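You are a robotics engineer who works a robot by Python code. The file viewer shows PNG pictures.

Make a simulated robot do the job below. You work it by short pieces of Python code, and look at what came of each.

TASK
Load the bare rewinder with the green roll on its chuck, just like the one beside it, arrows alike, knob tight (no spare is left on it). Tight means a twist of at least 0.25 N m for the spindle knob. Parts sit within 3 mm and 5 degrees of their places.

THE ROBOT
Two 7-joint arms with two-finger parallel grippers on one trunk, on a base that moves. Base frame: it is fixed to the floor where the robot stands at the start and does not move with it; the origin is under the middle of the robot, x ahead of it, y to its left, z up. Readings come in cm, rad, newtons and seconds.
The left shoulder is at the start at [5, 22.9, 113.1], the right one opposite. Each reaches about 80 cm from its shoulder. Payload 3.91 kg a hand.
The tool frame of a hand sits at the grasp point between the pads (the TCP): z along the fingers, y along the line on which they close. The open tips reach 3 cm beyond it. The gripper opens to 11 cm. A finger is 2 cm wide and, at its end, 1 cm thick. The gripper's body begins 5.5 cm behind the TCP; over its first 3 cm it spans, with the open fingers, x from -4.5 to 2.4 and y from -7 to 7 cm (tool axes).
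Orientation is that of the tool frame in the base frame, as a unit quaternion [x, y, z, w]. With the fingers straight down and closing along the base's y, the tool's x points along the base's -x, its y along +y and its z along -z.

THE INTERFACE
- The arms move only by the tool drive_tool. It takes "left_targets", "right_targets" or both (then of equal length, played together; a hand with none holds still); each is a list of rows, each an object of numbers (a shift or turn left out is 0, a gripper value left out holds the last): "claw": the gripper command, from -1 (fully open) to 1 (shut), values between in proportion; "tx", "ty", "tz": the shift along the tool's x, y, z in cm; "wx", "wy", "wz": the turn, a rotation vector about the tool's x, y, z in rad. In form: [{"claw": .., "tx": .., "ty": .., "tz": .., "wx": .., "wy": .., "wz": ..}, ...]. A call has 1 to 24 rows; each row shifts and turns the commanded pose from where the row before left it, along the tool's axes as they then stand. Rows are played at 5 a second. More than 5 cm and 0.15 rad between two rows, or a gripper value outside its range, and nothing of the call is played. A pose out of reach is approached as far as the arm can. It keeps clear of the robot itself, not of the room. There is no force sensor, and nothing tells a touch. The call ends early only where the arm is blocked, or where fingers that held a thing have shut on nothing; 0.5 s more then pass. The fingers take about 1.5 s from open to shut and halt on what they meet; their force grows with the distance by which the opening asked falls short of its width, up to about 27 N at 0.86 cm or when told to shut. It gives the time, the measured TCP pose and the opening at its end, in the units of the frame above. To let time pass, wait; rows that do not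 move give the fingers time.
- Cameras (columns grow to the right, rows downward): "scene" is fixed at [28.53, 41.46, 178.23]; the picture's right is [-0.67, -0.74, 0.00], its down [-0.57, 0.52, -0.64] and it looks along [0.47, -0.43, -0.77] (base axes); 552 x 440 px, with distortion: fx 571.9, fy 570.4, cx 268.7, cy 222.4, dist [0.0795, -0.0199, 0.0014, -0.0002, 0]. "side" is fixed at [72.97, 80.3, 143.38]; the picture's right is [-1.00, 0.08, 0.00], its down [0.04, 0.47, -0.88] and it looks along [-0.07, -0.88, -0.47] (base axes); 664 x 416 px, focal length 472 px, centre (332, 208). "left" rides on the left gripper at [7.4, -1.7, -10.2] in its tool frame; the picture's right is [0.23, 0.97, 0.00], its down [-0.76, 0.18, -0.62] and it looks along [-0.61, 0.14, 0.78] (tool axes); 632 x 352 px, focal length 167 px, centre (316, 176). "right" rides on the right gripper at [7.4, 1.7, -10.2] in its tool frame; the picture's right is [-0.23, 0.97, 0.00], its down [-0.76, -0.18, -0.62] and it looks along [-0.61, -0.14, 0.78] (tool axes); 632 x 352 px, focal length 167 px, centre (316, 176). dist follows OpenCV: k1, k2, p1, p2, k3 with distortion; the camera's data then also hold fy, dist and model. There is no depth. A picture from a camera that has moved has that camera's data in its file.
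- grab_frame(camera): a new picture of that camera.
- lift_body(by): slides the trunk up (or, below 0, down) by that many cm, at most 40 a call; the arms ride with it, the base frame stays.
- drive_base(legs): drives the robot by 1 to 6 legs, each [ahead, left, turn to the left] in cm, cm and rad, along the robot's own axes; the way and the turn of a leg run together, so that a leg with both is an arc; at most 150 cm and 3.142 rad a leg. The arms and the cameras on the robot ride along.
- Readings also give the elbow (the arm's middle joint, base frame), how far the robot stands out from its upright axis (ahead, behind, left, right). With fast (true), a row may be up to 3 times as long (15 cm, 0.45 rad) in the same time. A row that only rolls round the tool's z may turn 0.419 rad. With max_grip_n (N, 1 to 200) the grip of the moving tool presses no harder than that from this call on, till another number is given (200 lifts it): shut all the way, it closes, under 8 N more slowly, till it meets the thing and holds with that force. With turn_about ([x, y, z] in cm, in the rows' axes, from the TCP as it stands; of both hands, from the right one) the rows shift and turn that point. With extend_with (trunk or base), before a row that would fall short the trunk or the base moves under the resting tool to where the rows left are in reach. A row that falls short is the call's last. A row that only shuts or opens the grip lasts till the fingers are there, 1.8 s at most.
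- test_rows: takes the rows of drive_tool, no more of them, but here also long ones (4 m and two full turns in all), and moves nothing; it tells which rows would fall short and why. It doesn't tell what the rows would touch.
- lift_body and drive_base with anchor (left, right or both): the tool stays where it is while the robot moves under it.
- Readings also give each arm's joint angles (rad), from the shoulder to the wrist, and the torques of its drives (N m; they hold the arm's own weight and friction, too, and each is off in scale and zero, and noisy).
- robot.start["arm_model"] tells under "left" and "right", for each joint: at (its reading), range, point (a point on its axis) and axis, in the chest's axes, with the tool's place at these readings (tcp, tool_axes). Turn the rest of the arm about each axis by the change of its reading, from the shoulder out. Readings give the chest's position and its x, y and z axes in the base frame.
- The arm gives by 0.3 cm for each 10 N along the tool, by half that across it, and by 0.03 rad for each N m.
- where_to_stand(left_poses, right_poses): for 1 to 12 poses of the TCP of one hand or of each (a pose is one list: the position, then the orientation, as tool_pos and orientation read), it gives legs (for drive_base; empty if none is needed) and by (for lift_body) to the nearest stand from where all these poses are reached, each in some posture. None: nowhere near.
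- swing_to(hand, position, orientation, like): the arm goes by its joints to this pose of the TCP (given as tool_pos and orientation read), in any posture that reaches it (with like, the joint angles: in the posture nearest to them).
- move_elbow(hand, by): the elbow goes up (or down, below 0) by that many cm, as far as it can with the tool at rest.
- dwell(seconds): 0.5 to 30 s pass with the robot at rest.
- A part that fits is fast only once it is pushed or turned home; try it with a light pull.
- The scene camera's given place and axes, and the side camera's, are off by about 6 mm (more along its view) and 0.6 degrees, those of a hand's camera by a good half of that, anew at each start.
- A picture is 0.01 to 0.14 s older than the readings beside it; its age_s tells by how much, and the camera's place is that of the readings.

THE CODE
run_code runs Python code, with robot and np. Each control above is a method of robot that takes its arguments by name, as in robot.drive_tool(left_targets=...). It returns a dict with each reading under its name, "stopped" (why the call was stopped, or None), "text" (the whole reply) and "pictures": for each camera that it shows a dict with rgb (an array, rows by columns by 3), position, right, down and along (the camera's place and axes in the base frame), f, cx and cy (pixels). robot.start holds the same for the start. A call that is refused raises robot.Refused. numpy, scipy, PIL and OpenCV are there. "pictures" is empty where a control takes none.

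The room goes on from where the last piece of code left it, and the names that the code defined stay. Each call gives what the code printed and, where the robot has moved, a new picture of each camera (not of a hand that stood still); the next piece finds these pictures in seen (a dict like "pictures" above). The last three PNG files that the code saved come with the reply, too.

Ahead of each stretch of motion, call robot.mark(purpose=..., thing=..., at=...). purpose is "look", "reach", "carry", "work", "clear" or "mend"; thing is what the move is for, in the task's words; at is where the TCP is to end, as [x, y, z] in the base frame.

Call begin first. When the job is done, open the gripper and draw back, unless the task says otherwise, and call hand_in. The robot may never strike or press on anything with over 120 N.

Request:
begin()

```text
The code runs in /workdir/runs/start0.
t: 0.0
left_tool_pos: [37.69, 17.71, 120.84]
left_orientation: [-0.001, 1.0, -0.001, 0.0]
left_opening: 11.01
left_joint angles: [2.201, 0.728, -1.496, 1.733, 2.149, -1.953, 1.141]
left_joint torques: [9.22, -2.16, 4.7, -1.79, 0.06, -0.03, -0.14]
left_elbow: [24.66, 42.16, 127.93]
right_tool_pos: [32.8, -12.8, 123.56]
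right_orientation: [0.0, 1.0, 0.001, 0.0]
right_opening: 10.98
right_joint angles: [2.173, 0.597, -1.299, 1.766, -0.899, 2.011, -1.742]
right_joint torques: [9.32, -0.86, 4.01, -3.07, -0.01, 0.06, -0.1]
right_elbow: [26.74, -38.17, 128.75]
trunk travel left (down, up): [-35.1, 15.2]
robot x, y, heading: [-0.07, 0.12, 0.002]
stands out: [42.2, 29.5, 48.3, 45.3]
chest position: [-0.03, 0.03, 113.13]
chest axes: [[1.0, 0.0, 0.0], [0.0, 1.0, 0.0], [0.0, 0.0, 1.0]]
at 0 s; pictures: scene, right, left, side
```

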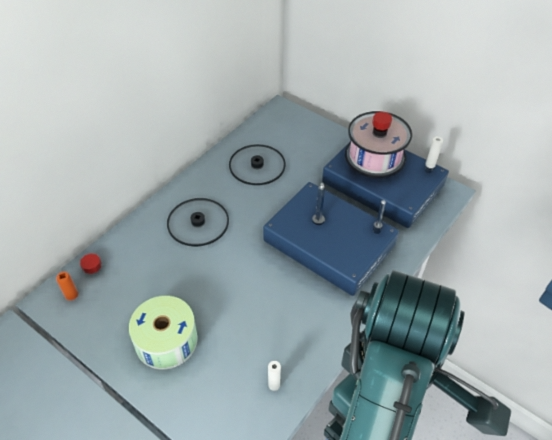

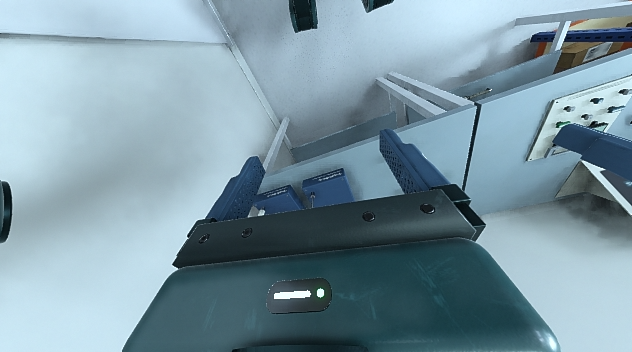

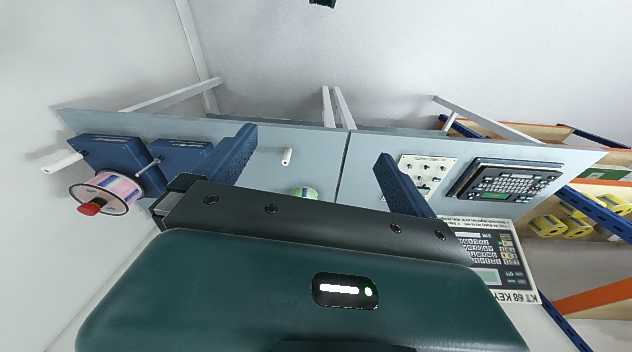

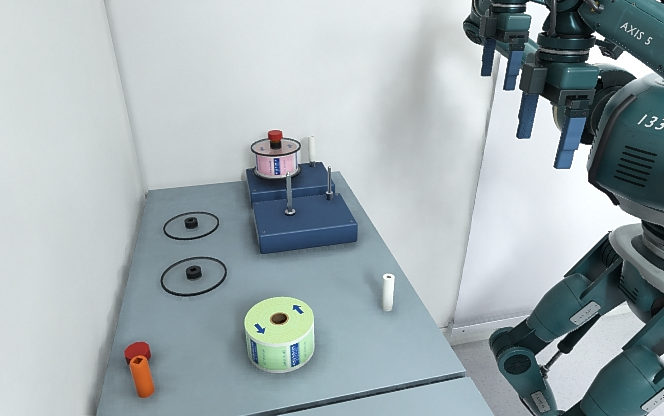

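```python
from PIL import Image
import cv2, json
S=robot.start
print(S.keys())
for k,v in S['pictures'].items():
    print(k,{a:(b if a!='rgb' else b.shape) for a,b in v.items()})
print(S['arm_model'])
def crop(p,box,sc,name):
    im=Image.fromarray(p['rgb'] if isinstance(p,dict) else p).crop(box)
    im=im.resize((int(im.width*sc),int(im.height*sc)),Image.BICUBIC); im.save(name); return im
crop(S['pictures']['scene'],(290,90,470,250),6,'a.png')
crop(S['pictures']['side'],(230,115,370,265),7,'b.png')
crop(S['pictures']['left'],(20,110,220,240),5,'c.png')
```

```text
dict_keys(['stopped', 'text', 't', 'left_tool_pos', 'left_orientation', 'left_opening', 'left_joint angles', 'left_joint torques', 'left_elbow', 'right_tool_pos', 'right_orientation', 'right_opening', 'right_joint angles', 'right_joint torques', 'right_elbow', 'trunk travel left (down, up)', 'robot x, y, heading', 'stands out', 'chest position', 'chest axes', 'pictures', 'arm_model'])
scene {'position': array([ 28.53,  41.46, 178.23]), 'right': array([-0.6719, -0.7407,  0.    ]), 'down': array([-0.571 ,  0.5179, -0.637 ]), 'along': array([ 0.4718, -0.428 , -0.7709]), 'f': 571.9, 'cx': 268.7, 'cy': 222.4, 'fy': 570.4, 'dist': array([ 0.0795, -0.0199,  0.0014, -0.0002,  0.    ]), 'model': 'radial', 'age_s': 0.076, 'rgb': (440, 552, 3)}
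right {'position': array([ 25.49, -10.98, 134.  ]), 'right': array([0.2267, 0.9739, 0.0029]), 'down': array([ 0.7612, -0.1791,  0.6232]), 'along': array([ 0.6075, -0.1391, -0.7821]), 'f': 166.7, 'cx': 316.0, 'cy': 176.0, 'age_s': 0.041, 'rgb': (352, 632, 3)}
left {'position': array([ 30.3 ,  15.99, 131.13]), 'right': array([-2.291e-01,  9.734e-01, -2.000e-04]), 'down': array([0.7618, 0.1794, 0.6225]), 'along': array([ 0.606 ,  0.1424, -0.7826]), 'f': 166.7, 'cx': 316.0, 'cy': 176.0, 'age_s': 0.025, 'rgb': (352, 632, 3)}
side {'position': array([ 72.97,  80.3 , 143.38]), 'right': array([-0.9967,  0.0808,  0.    ]), 'down': array([ 0.0382,  0.4709, -0.8814]), 'along': array([-0.0713, -0.8785, -0.4725]), 'f': 471.6, 'cx': 332.0, 'cy': 208.0, 'age_s': 0.042, 'rgb': (416, 664, 3)}
{'left': {'at': [2.19999, 0.72693, -1.49592, 1.73329, 2.14885, -1.95233, 1.14145], 'range': [[-1.15192, 2.96706], [-0.40143, 2.56563], [-2.56563, 2.56563], [0.03491, 2.51327], [-2.86234, 2.86234], [-2.00713, 2.00713], [-3.00197, 3.00197]], 'point': [[5.0, 16.46, 0.0], [5.0, 22.9, 0.0], [10.62, 29.08, 4.09], [24.71, 42.01, 14.53], [29.78, 34.99, 19.13], [37.69, 17.8, 26.75], [37.69, 17.8, 21.25]], 'axis': [[0.0, -1.0, 0.0], [-0.5885, 0.0, 0.8085], [-0.6041, -0.6646, -0.4397], [0.627, -0.0558, -0.777], [-0.3877, 0.8428, -0.3734], [-0.9085, -0.4179, 0.0001], [-0.0003, 0.0011, 1.0]], 'slides': [False, False, False, False, False, False, False], 'tcp': [37.7, 17.78, 7.75], 'tool_axes': [[-1.0, -0.0017, -0.0003], [-0.0017, 1.0, -0.0011], [0.0003, -0.0011, -1.0]]}, 'right': {'at': [2.17363, 0.5962, -1.29887, 1.7668, -0.89919, 2.00992, -1.74254], 'range': [[-1.15192, 2.96706], [-0.40143, 2.56563], [-2.56563, 2.56563], [0.03491, 2.51327], [-2.86234, 2.86234], [-2.00713, 2.00713], [-3.00197, 3.00197]], 'point':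 [[5.0, -16.46, 0.0], [5.0, -22.9, 0.0], [11.34, -28.12, 4.36], [26.72, -38.71, 15.6], [29.65, -30.95, 20.82], [32.81, -12.77, 29.52], [32.81, -12.76, 24.02]], 'axis': [[0.0, -1.0, 0.0], [0.567, 0.0, -0.8237], [0.6816, -0.5615, 0.4692], [-0.6704, -0.2223, 0.7079], [0.1548, 0.8911, 0.4265], [-0.9852, 0.1713, -0.0003], [0.0005, 0.0014, -1.0]], 'slides': [False, False, False, False, False, False, False], 'tcp': [32.82, -12.74, 10.52], 'tool_axes': [[-1.0, 0.0005, -0.0005], [0.0004, 1.0, 0.0014], [0.0005, 0.0014, -1.0]]}}
at 0 s; pictures: a.png, b.png, c.png
```

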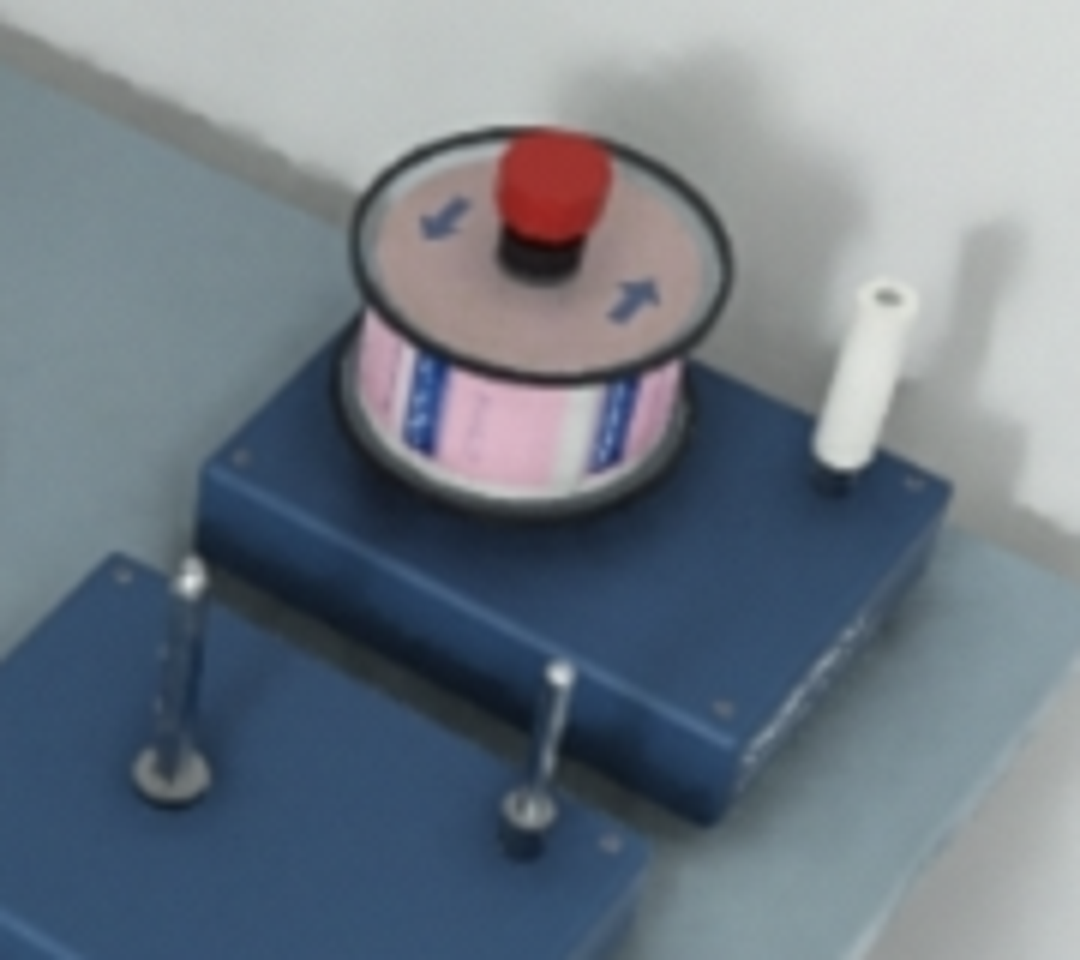

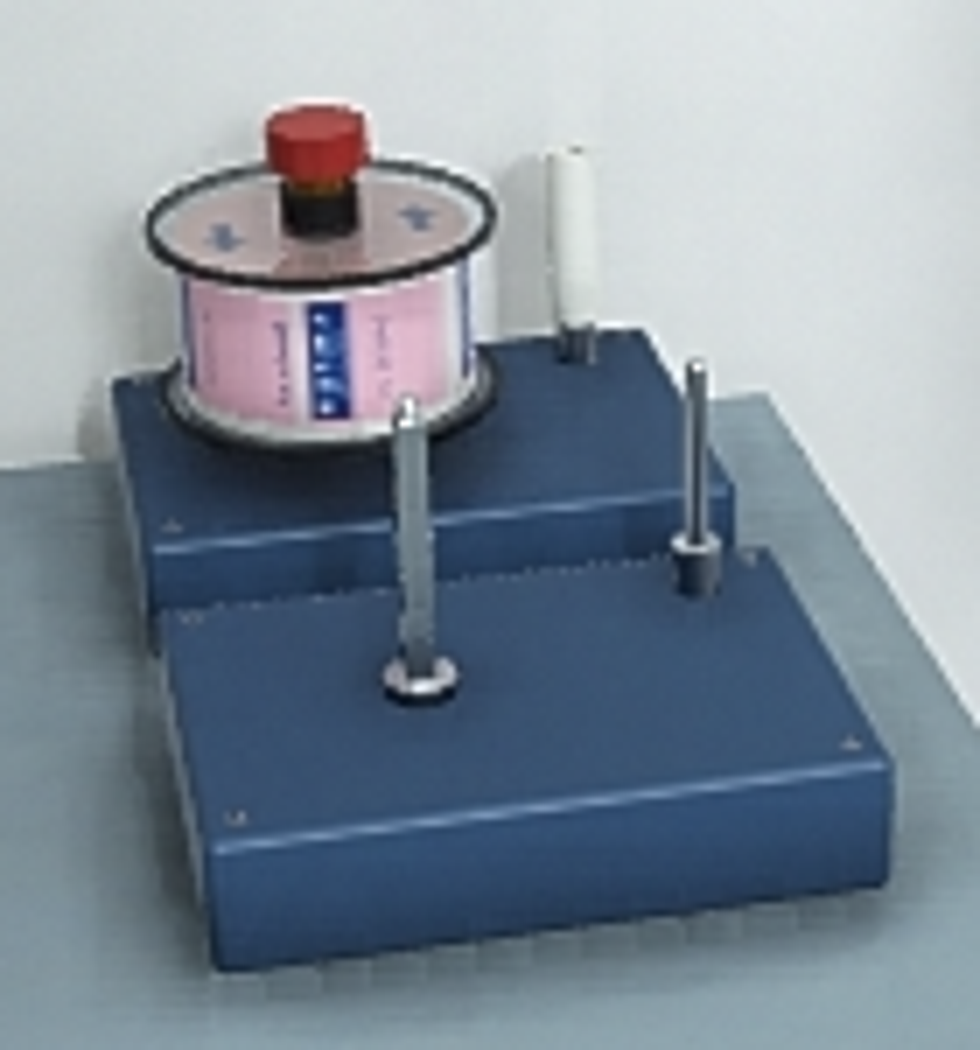

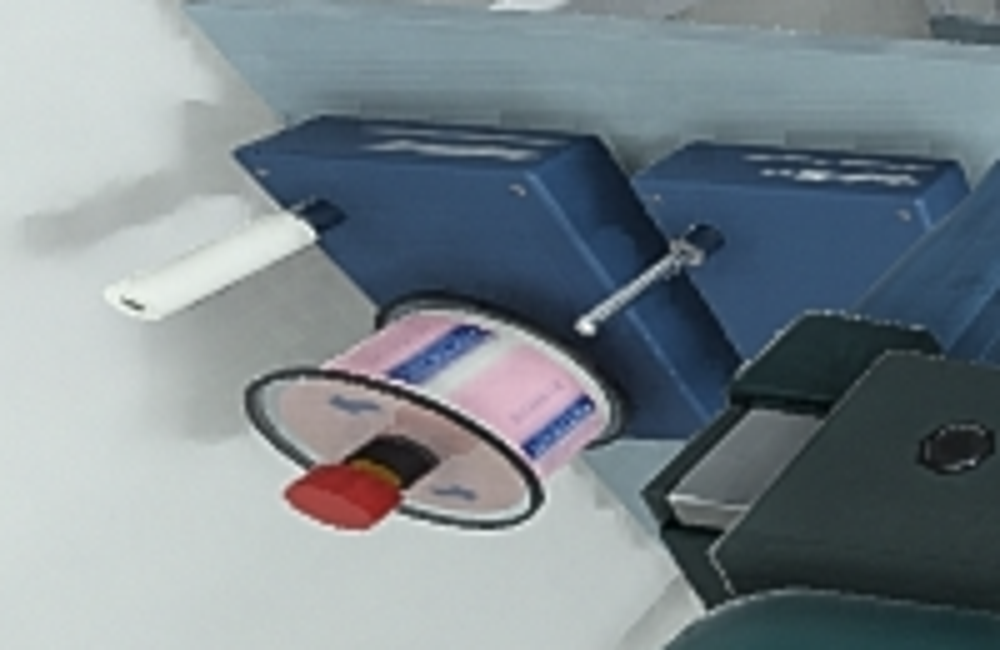

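```python
crop(S['pictures']['scene'],(40,235,220,385),6,'a.png')
crop(S['pictures']['side'],(110,285,330,410),5,'b.png')
crop(S['pictures']['side'],(150,200,240,305),10,'c.png')
```

```text
at 0 s; pictures: a.png, b.png, c.png
```

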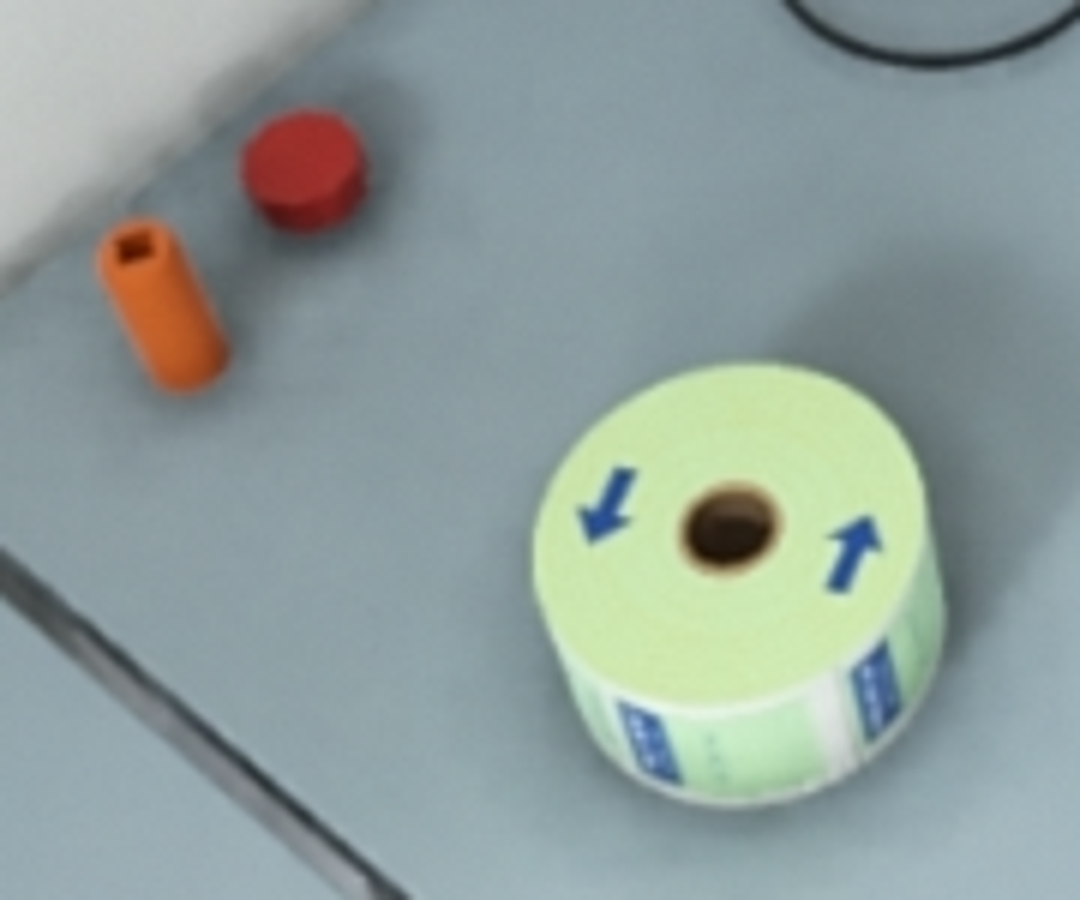

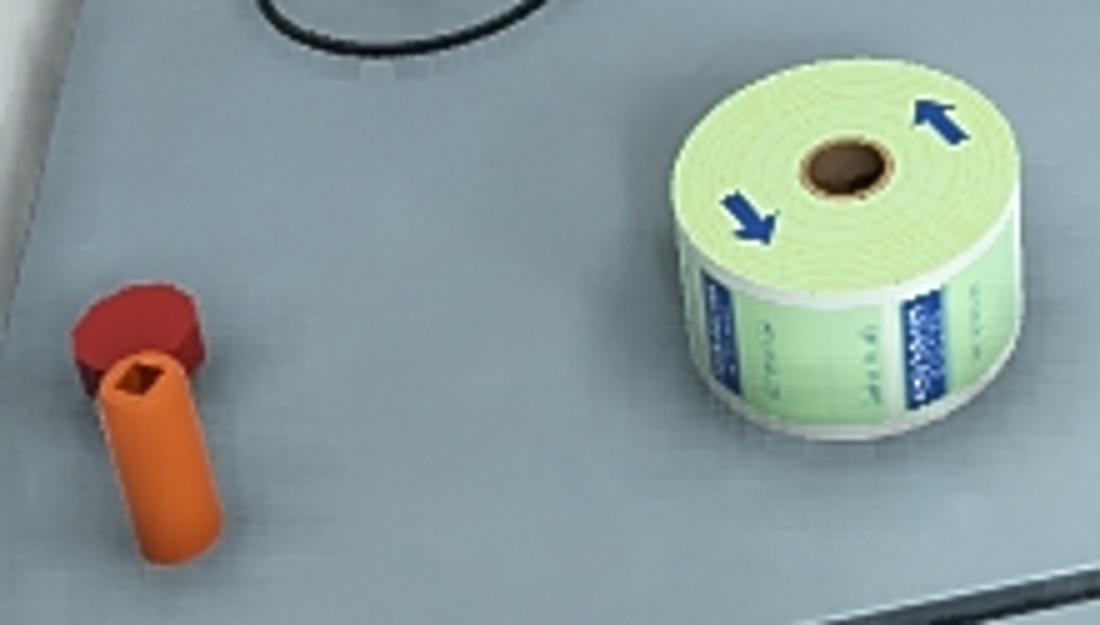

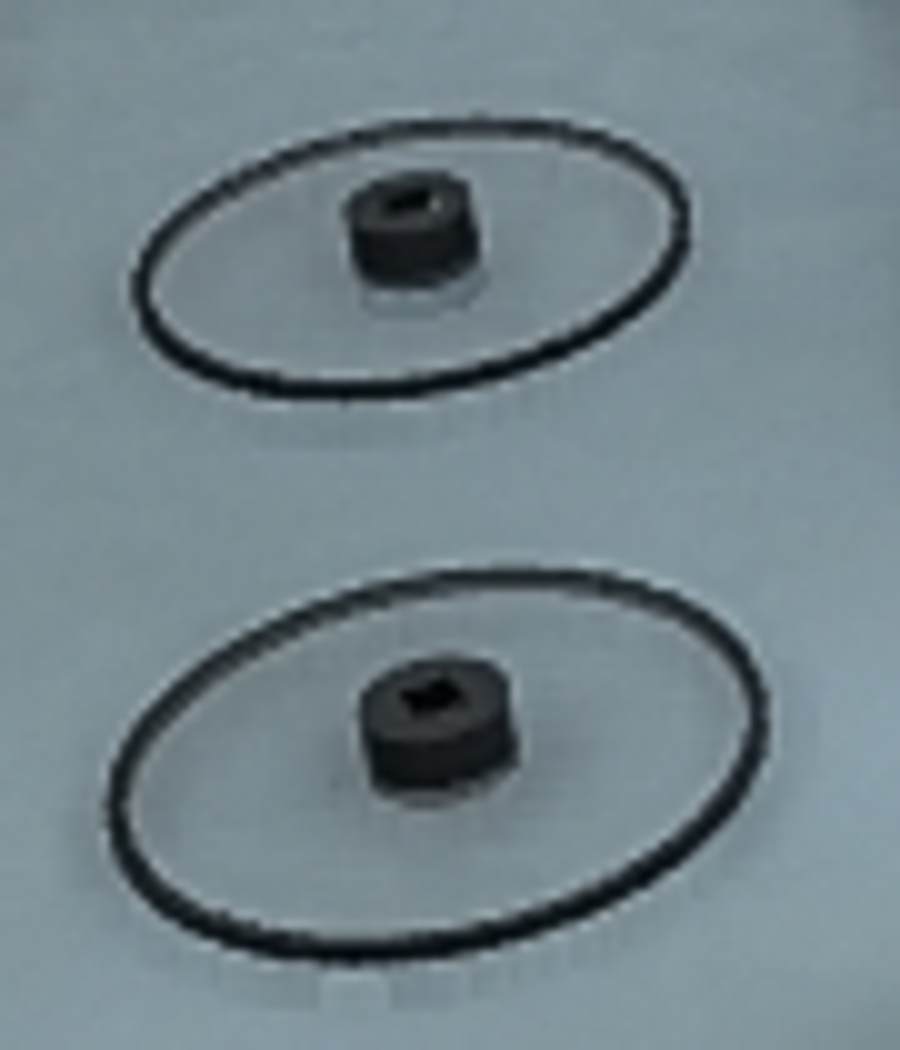

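```python
from scipy.spatial.transform import Rotation as Rot
from scipy.optimize import least_squares
def camR(c):
    R=np.array([c['right'],c['down'],c['along']],float)
    u,s,vt=np.linalg.svd(R); return u@vt
def proj(c,P):
    P=np.atleast_2d(np.array(P,float)); X=(P-np.array(c['position']))@camR(c).T
    x=X[:,0]/X[:,2]; y=X[:,1]/X[:,2]
    if c.get('dist') is not None:
        k1,k2,p1,p2,k3=c['dist']; r2=x*x+y*y; rad=1+k1*r2+k2*r2**2+k3*r2**3
        x,y=x*rad+2*p1*x*y+p2*(r2+2*x*x), y*rad+p1*(r2+2*y*y)+2*p2*x*y
    return np.stack([c['f']*x+c['cx'],c.get('fy',c['f'])*y+c['cy']],1)
def ray(c,uv):
    K=np.array([[c['f'],0,c['cx']],[0,c.get('fy',c['f']),c['cy']],[0,0,1]])
    d=c.get('dist'); d=np.zeros(5) if d is None else np.array(d,float)
    xy=cv2.undistortPoints(np.array(uv,float).reshape(1,1,2),K,d).ravel()
    v=camR(c).T@np.array([xy[0],xy[1],1.]); return np.array(c['position'],float),v/np.linalg.norm(v)
def tri(*obs):
    A=np.zeros((3,3)); b=np.zeros(3); rs=[ray(c,uv) for c,uv in obs]
    for o,v in rs:
        M=np.eye(3)-np.outer(v,v); A+=M; b+=M@o
    P=np.linalg.solve(A,b)
    return P,[np.linalg.norm(np.cross(P-o,v)) for o,v in rs]
def onz(c,uv,z):
    o,v=ray(c,uv); return o+v*(z-o[2])/v[2]
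def avg(cam,n=8):
    ps=[robot.grab_frame(camera=cam)['pictures'][cam] for i in range(n)]
    p=dict(ps[-1]); st=np.array([q['rgb'] for q in ps],float)
    p['rgbf']=st.mean(0); p['rgb']=np.clip(p['rgbf']+.5,0,255).astype(np.uint8); p['sd']=st.std(0).mean(); return p
A0={k:avg(k) for k in ['scene','side','left','right']}
print({k:v['sd'] for k,v in A0.items()})
np.set_printoptions(precision=2,suppress=True,linewidth=160)
sc,sd=A0['scene'],A0['side']
pts={'spindle top':((290+190/6,90+570/6),(230+407/7,115+402/7)),
'spindle base':((290+172/6,90+772/6),(230+420/7,115+675/7)),
'pin top':((290+560/6,90+668/6),(230+697/7,115+364/7)),
'pin collar':((290+529/6,90+807/6),(230+696/7,115+545/7)),
'knob s':((290+555/6,90+170/6),(230+316/7,115+122/7)),
'roller s':((290+887/6,90+297/6),(230+574/7,115+150/7)),
'knob':((40+304/6,235+160/6),(110+137/5,285+325/5)),
'chuck':((40+134/6,235+246/6),(110+141/5,285+377/5)),
'roll':((40+731/6,235+528/6),(110+847/5,285+168/5)),
'fl1':((197.5,216.5),(150+434/10,200+694/10)),
'fl2':((257.5,159),(150+408/10,200+199/10)),
'roller':((274,364),(389,276)),
'screwA':((290+122/6,90+576/6),(230+190/7,115+617/7)),
'screwB':((290+610/6,90+842/6),(230+752/7,115+556/7)),
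'screwC':((290+240/6,90+457/6),(230+172/7,115+525/7)),
}
for k,(a,b) in pts.items():
    print(k,*tri((sc,a),(sd,b)))
crop(sc,(155,135,295,255),8,'a.png')
crop(sc,(295,170,400,245),10,'b.png')
crop(sd,(240,122,345,222),10,'c.png')
```

```text
{'scene': np.float64(0.7172026219205148), 'side': np.float64(0.734085779323657), 'left': np.float64(4.607936857464509), 'right': np.float64(6.237785455435414)}
spindle top [ 75.01 -13.81 102.07] [np.float64(0.19645957870839095), np.float64(0.19645957870837993)]
spindle base [ 75.01 -13.96  92.37] [np.float64(0.1921939337469929), np.float64(0.19219393374701038)]
pin top [ 65.61 -20.35 100.3 ] [np.float64(0.3093220423866955), np.float64(0.3093220423866879)]
pin collar [ 65.64 -20.47  93.54] [np.float64(0.2965800250947961), np.float64(0.2965800250948046)]
knob s [ 78.18 -33.77 104.34] [np.float64(0.21478778466934195), np.float64(0.21478778466937187)]
roller s [ 68.84 -40.3  100.81] [np.float64(0.3773220821898792), np.float64(0.37732208218989566)]
knob [98.89 23.44 88.84] [np.float64(0.058260880650695776), np.float64(0.05826088065069557)]
chuck [96.39 29.55 92.76] [np.float64(0.02462667881491695), np.float64(0.024626678814892854)]
roll [76.67 22.12 92.57] [np.float64(0.053016431807597644), np.float64(0.05301643180762701)]
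fl1 [94.32  1.44 88.42] [np.float64(0.13704881528522309), np.float64(0.13704881528520763)]
fl2 [ 98.47 -18.71  88.58] [np.float64(0.22574950400385335), np.float64(0.22574950400384503)]
roller [57.77 13.74 93.81] [np.float64(0.32184205500128665), np.float64(0.32184205500129276)]
screwA [ 82.67 -19.29  91.97] [np.float64(0.10917746257664679), np.float64(0.10917746257665796)]
screwB [ 63.56 -22.29  92.14] [np.float64(0.31014040333598064), np.float64(0.31014040333597115)]
screwC [ 83.76 -26.27  92.13] [np.float64(0.19912073753893308), np.float64(0.1991207375389072)]
at 0 s; pictures: a.png, b.png, c.png
```

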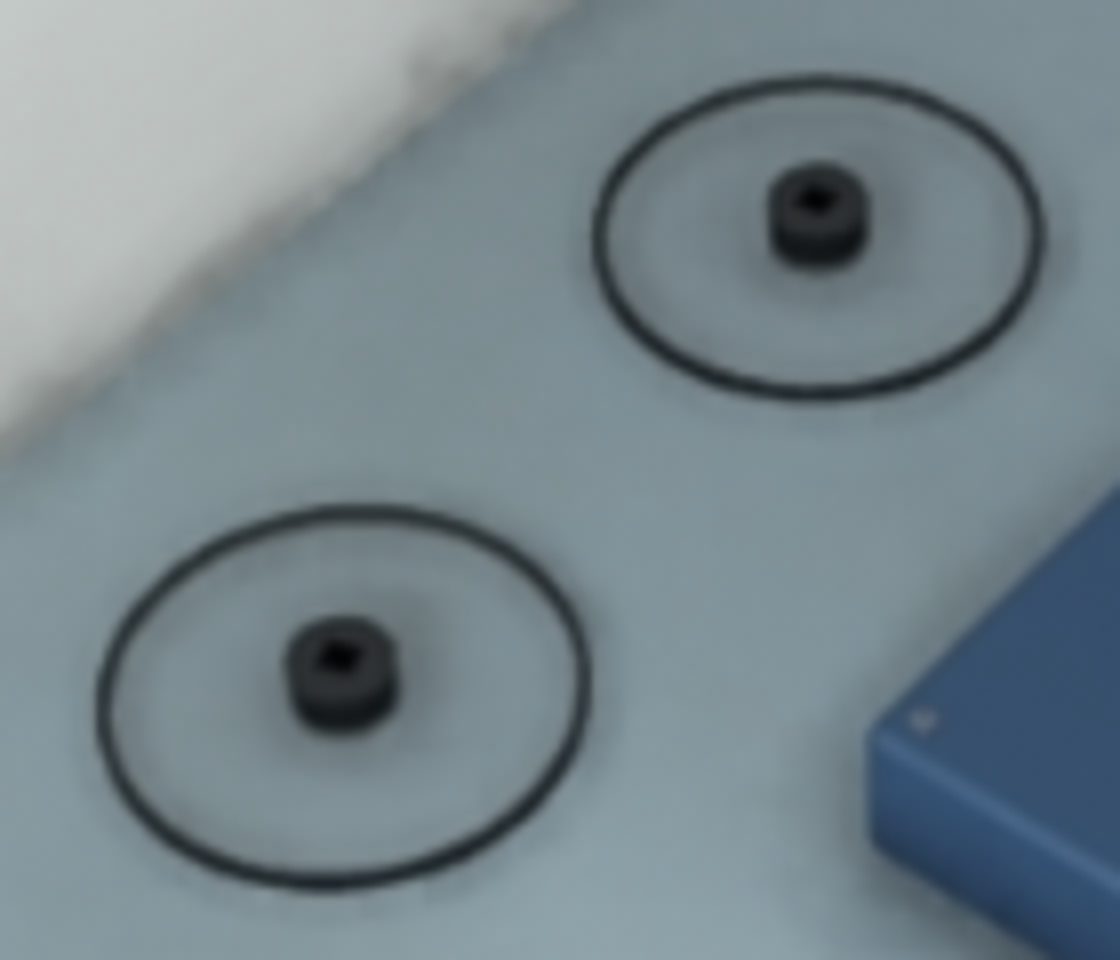

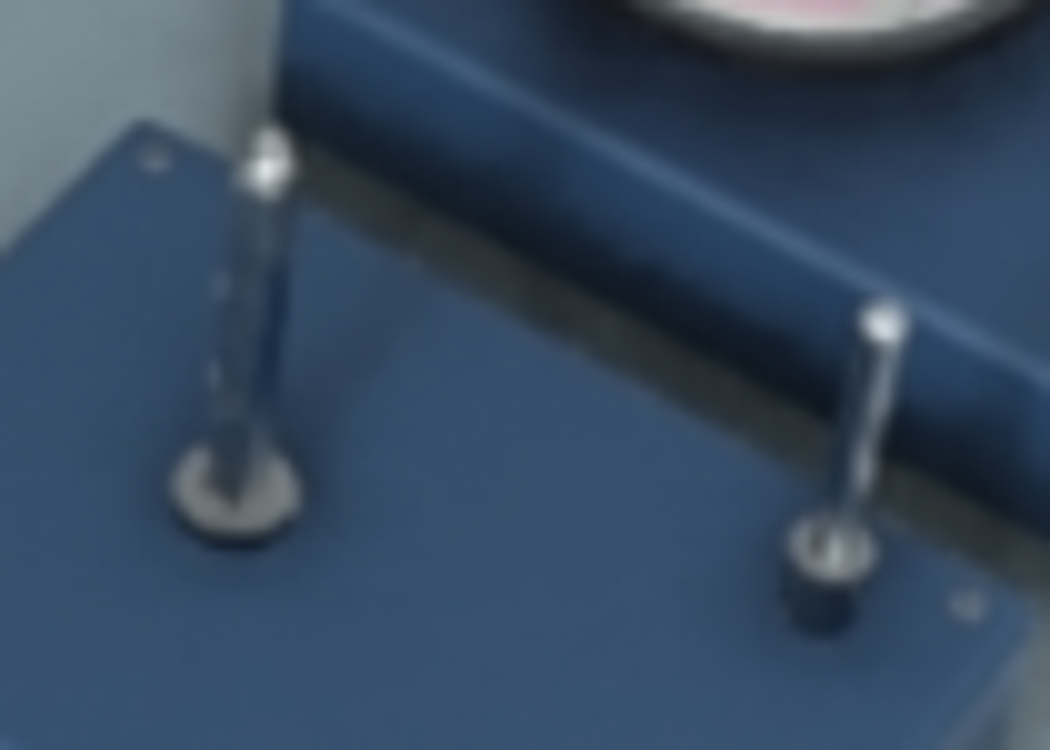

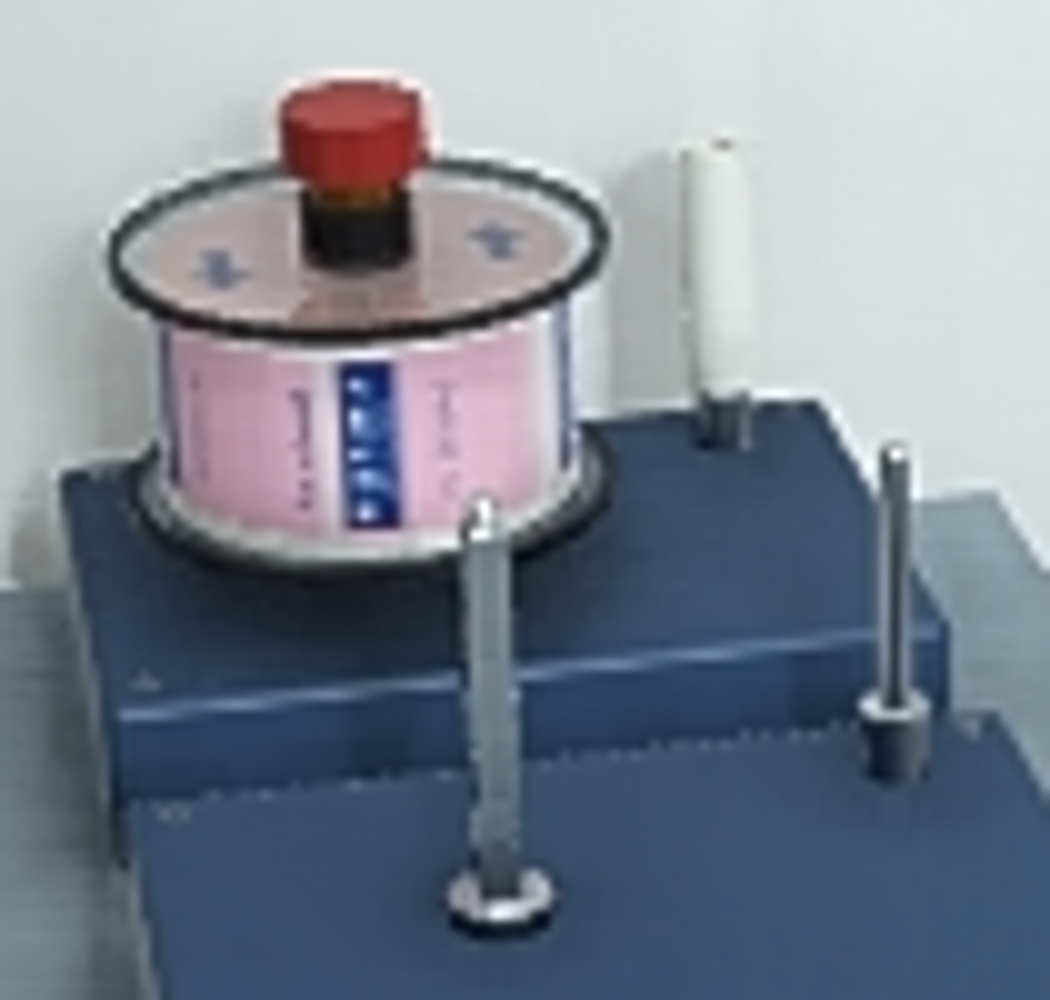

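```python
from scipy.ndimage import map_coordinates, gaussian_filter
def circ(C,r,n=72,a0=0,a1=2*np.pi):
    a=np.linspace(a0,a1,n); return np.stack([C[0]+r*np.cos(a),C[1]+r*np.sin(a),np.full(n,C[2])],1)
def overlay(p,box,s,name,curves=[],pts=[],gain=1,gamma=1):
    a=p['rgbf'] if 'rgbf' in p else p['rgb'].astype(float)
    a=np.clip(255*np.clip(a*gain/255,0,1)**gamma,0,255).astype(np.uint8)
    im=np.array(Image.fromarray(a).crop(box).resize((int((box[2]-box[0])*s),int((box[3]-box[1])*s)),Image.BICUBIC))
    cols=[(255,0,0),(0,255,0),(255,255,0),(0,255,255),(255,0,255)]
    for i,cv in enumerate(curves):
        uv=(proj(p,cv)-np.array(box[:2]))*s
        cv2.polylines(im,[np.round((uv-.5)*16).astype(np.int32)],False,cols[i%5],1,cv2.LINE_AA,4)
    for P in pts:
        uv=(proj(p,P)[0]-np.array(box[:2]))*s
        cv2.drawMarker(im,tuple(int(x) for x in uv),(255,0,0),cv2.MARKER_CROSS,10,1)
    if name: Image.fromarray(im).save(name)
    return im
def samp(img,uv):  # continuous coords: pixel centre at +0.5
    return map_coordinates(img,[uv[...,1]-.5,uv[...,0]-.5],order=1,mode='nearest')
def ridge(p,C,r,a0=0,a1=2*np.pi,n=72,w=3):
    g=p['rgbf'].mean(2); P=circ(C,r,n,a0,a1); uv=proj(p,P)
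    t=np.gradient(uv,axis=0); t/=np.linalg.norm(t,axis=1)[:,None]; nn=np.stack([t[:,1],-t[:,0]],1)
    s=np.linspace(-w,w,61); out=[]
    for u,m in zip(uv,nn):
        v=samp(g,u+s[:,None]*m); th=(v.min()+min(v[:30].max(),v[31:].max()))/2; wt=np.clip(th-v,0,None)
        if wt.sum()>0: out.append(u+m*(wt@s)/wt.sum())
    return np.array(out)
def cdist(p,C,r,uv):
    q=proj(p,circ(C,r,720)); c=q.mean(0)
    d=np.linalg.norm(uv[:,None]-q[None,:-1],axis=2); i=d.argmin(1); t=q[i+1]-q[i]; t/=np.linalg.norm(t,axis=1)[:,None]
    e=uv-q[i]; return e[:,0]*t[:,1]-e[:,1]*t[:,0]
RIM={}
for k,x0 in {'fl1':[94.3,1.4,86.8,6.3],'fl2':[98.5,-18.7,86.9,6.3],'top':[78.2,-33.8,100.3,6.3]}.items():
    x=np.array(x0)
    for it in range(3):
        obs=[(p,ridge(p,x[:3],x[3],w=4 if it==0 else 3.5)) for p in (sc,sd)]
        r=least_squares(lambda x:np.concatenate([cdist(p,x[:3],x[3],uv) for p,uv in obs]),x,loss='soft_l1'); x=r.x
    RIM[k]=(x,obs); print(k,x,r.fun.std())
C=RIM['top'][0]
overlay(sd,(240,122,345,222),10,'a.png',[circ(C[:3],C[3]),circ([C[0],C[1],94.1],C[3]),circ([C[0],C[1],92.6],C[3])])
overlay(sc,(335,100,425,190),10,'b.png',[circ(C[:3],C[3]),circ([C[0],C[1],94.1],C[3]),circ([C[0],C[1],92.6],C[3])])
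overlay(A0['left'],(55,150,165,230),10,'c.png',[circ(C[:3],C[3]),circ([C[0],C[1],94.1],C[3]),circ([C[0],C[1],92.6],C[3])],gamma=.7);
```

```text
fl1 [94.33  1.45 86.91  6.21] 0.313844306951478
fl2 [ 98.5  -18.63  87.08   6.19] 0.5247586150456449
top [ 78.49 -34.3  100.33   6.18] 0.9186818989760606
at 0 s; pictures: a.png, b.png, c.png
```

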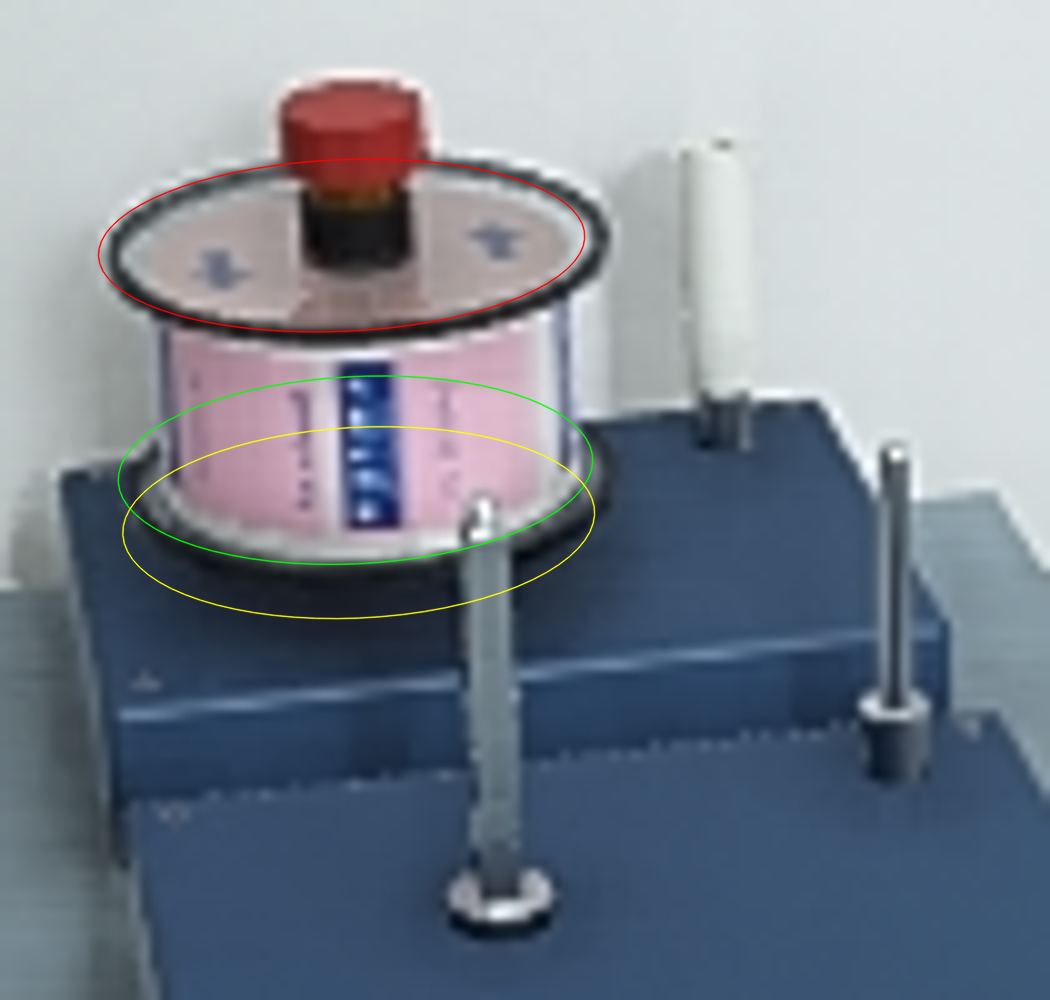

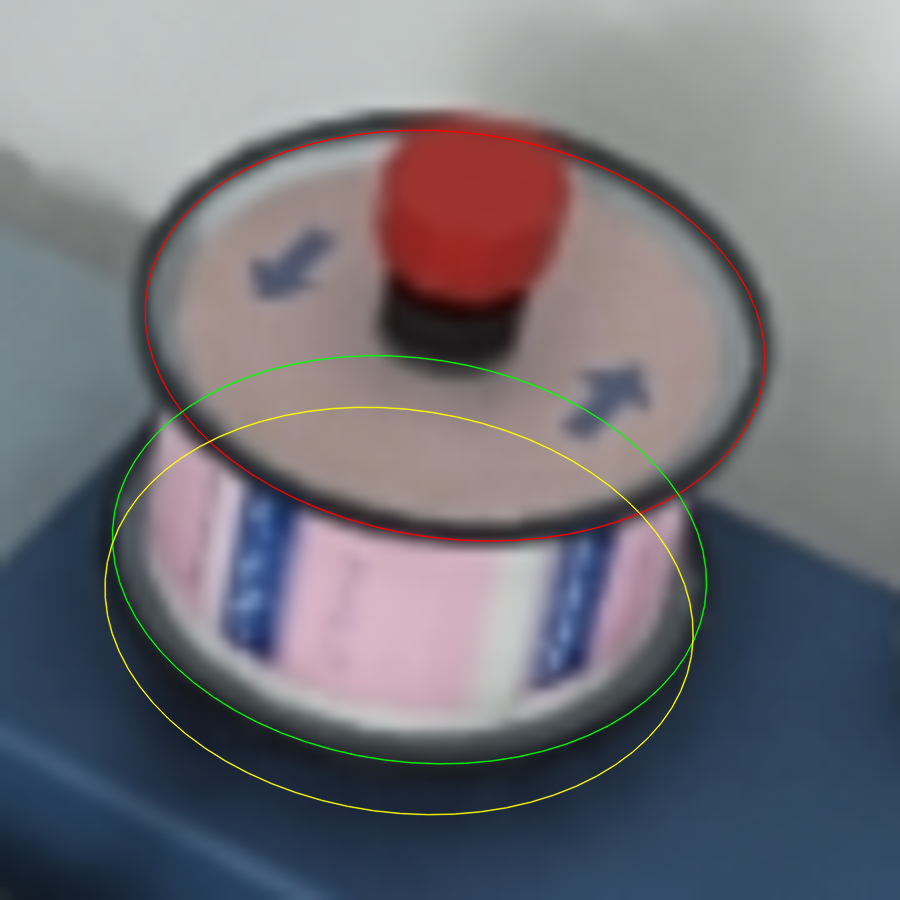

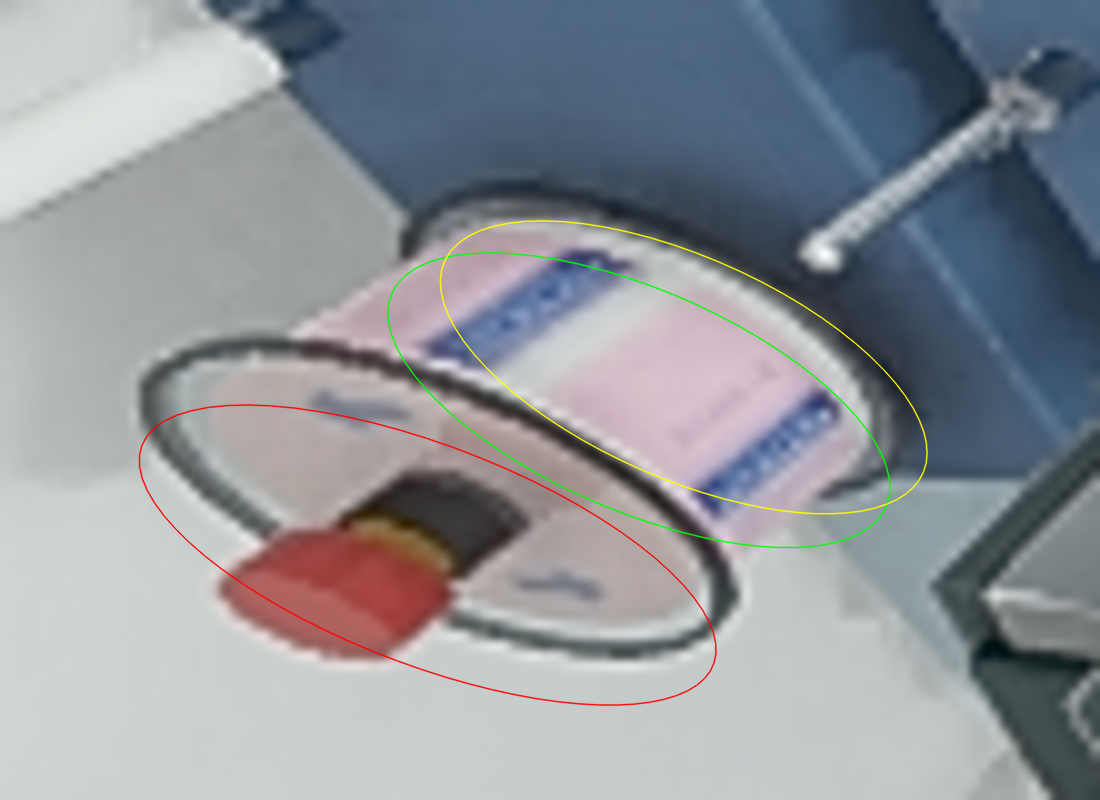

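```python
overlay(A0['left'],(0,0,632,352),2.5,'a.png');overlay(A0['right'],(0,0,632,352),2.5,'b.png');overlay(sd,(440,0,664,200),5,'c.png',gamma=.7);
for nm,c,uv in [('back right corner',sc,(281,94)),('front right',sc,(477,190)),('back seam',sc,(14,307)),('front',sc,(290,439)),('back right s',sd,(147,191)),('front right s',sd,(339.5,171.5)),('front seam s',sd,(466,372)),('back s',sd,(98,415))]:
    print(nm,onz(c,uv,86.7))
for nm,c,uv in [('wallfloor',sc,(440,372)),('wallfloor',sc,(540,438)),('wallfloor s',sd,(455,346)),('wallfloor s',sd,(490,339)),('R',A0['right'],(213,0)),('R',A0['right'],(280,122)),('L',A0['left'],(188,0)),('L',A0['left'],(218,110))]:
    print(nm,onz(c,uv,0))
```

```text
back right corner [113.88 -40.18  86.7 ]
front right [ 61.12 -48.75  86.7 ]
back seam [100.91  38.48  86.7 ]
front [49.64 17.8  86.7 ]
back right s [113.92 -38.95  86.7 ]
front right s [ 60.34 -47.8   86.7 ]
front seam s [48.14 29.97 86.7 ]
back s [102.    33.34  86.7 ]
wallfloor [ 52.38 -56.27   0.  ]
wallfloor [ 19.86 -61.36   0.  ]
wallfloor s [ 10.14 -60.97   0.  ]
wallfloor s [ -5.91 -63.74   0.  ]
R [ -5.77 -62.26   0.  ]
R [ 67.94 -50.64   0.  ]
L [ 28.26 -56.37   0.  ]
L [ 86.25 -47.84   0.  ]
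at 0 s; pictures: a.png, b.png, c.png
```

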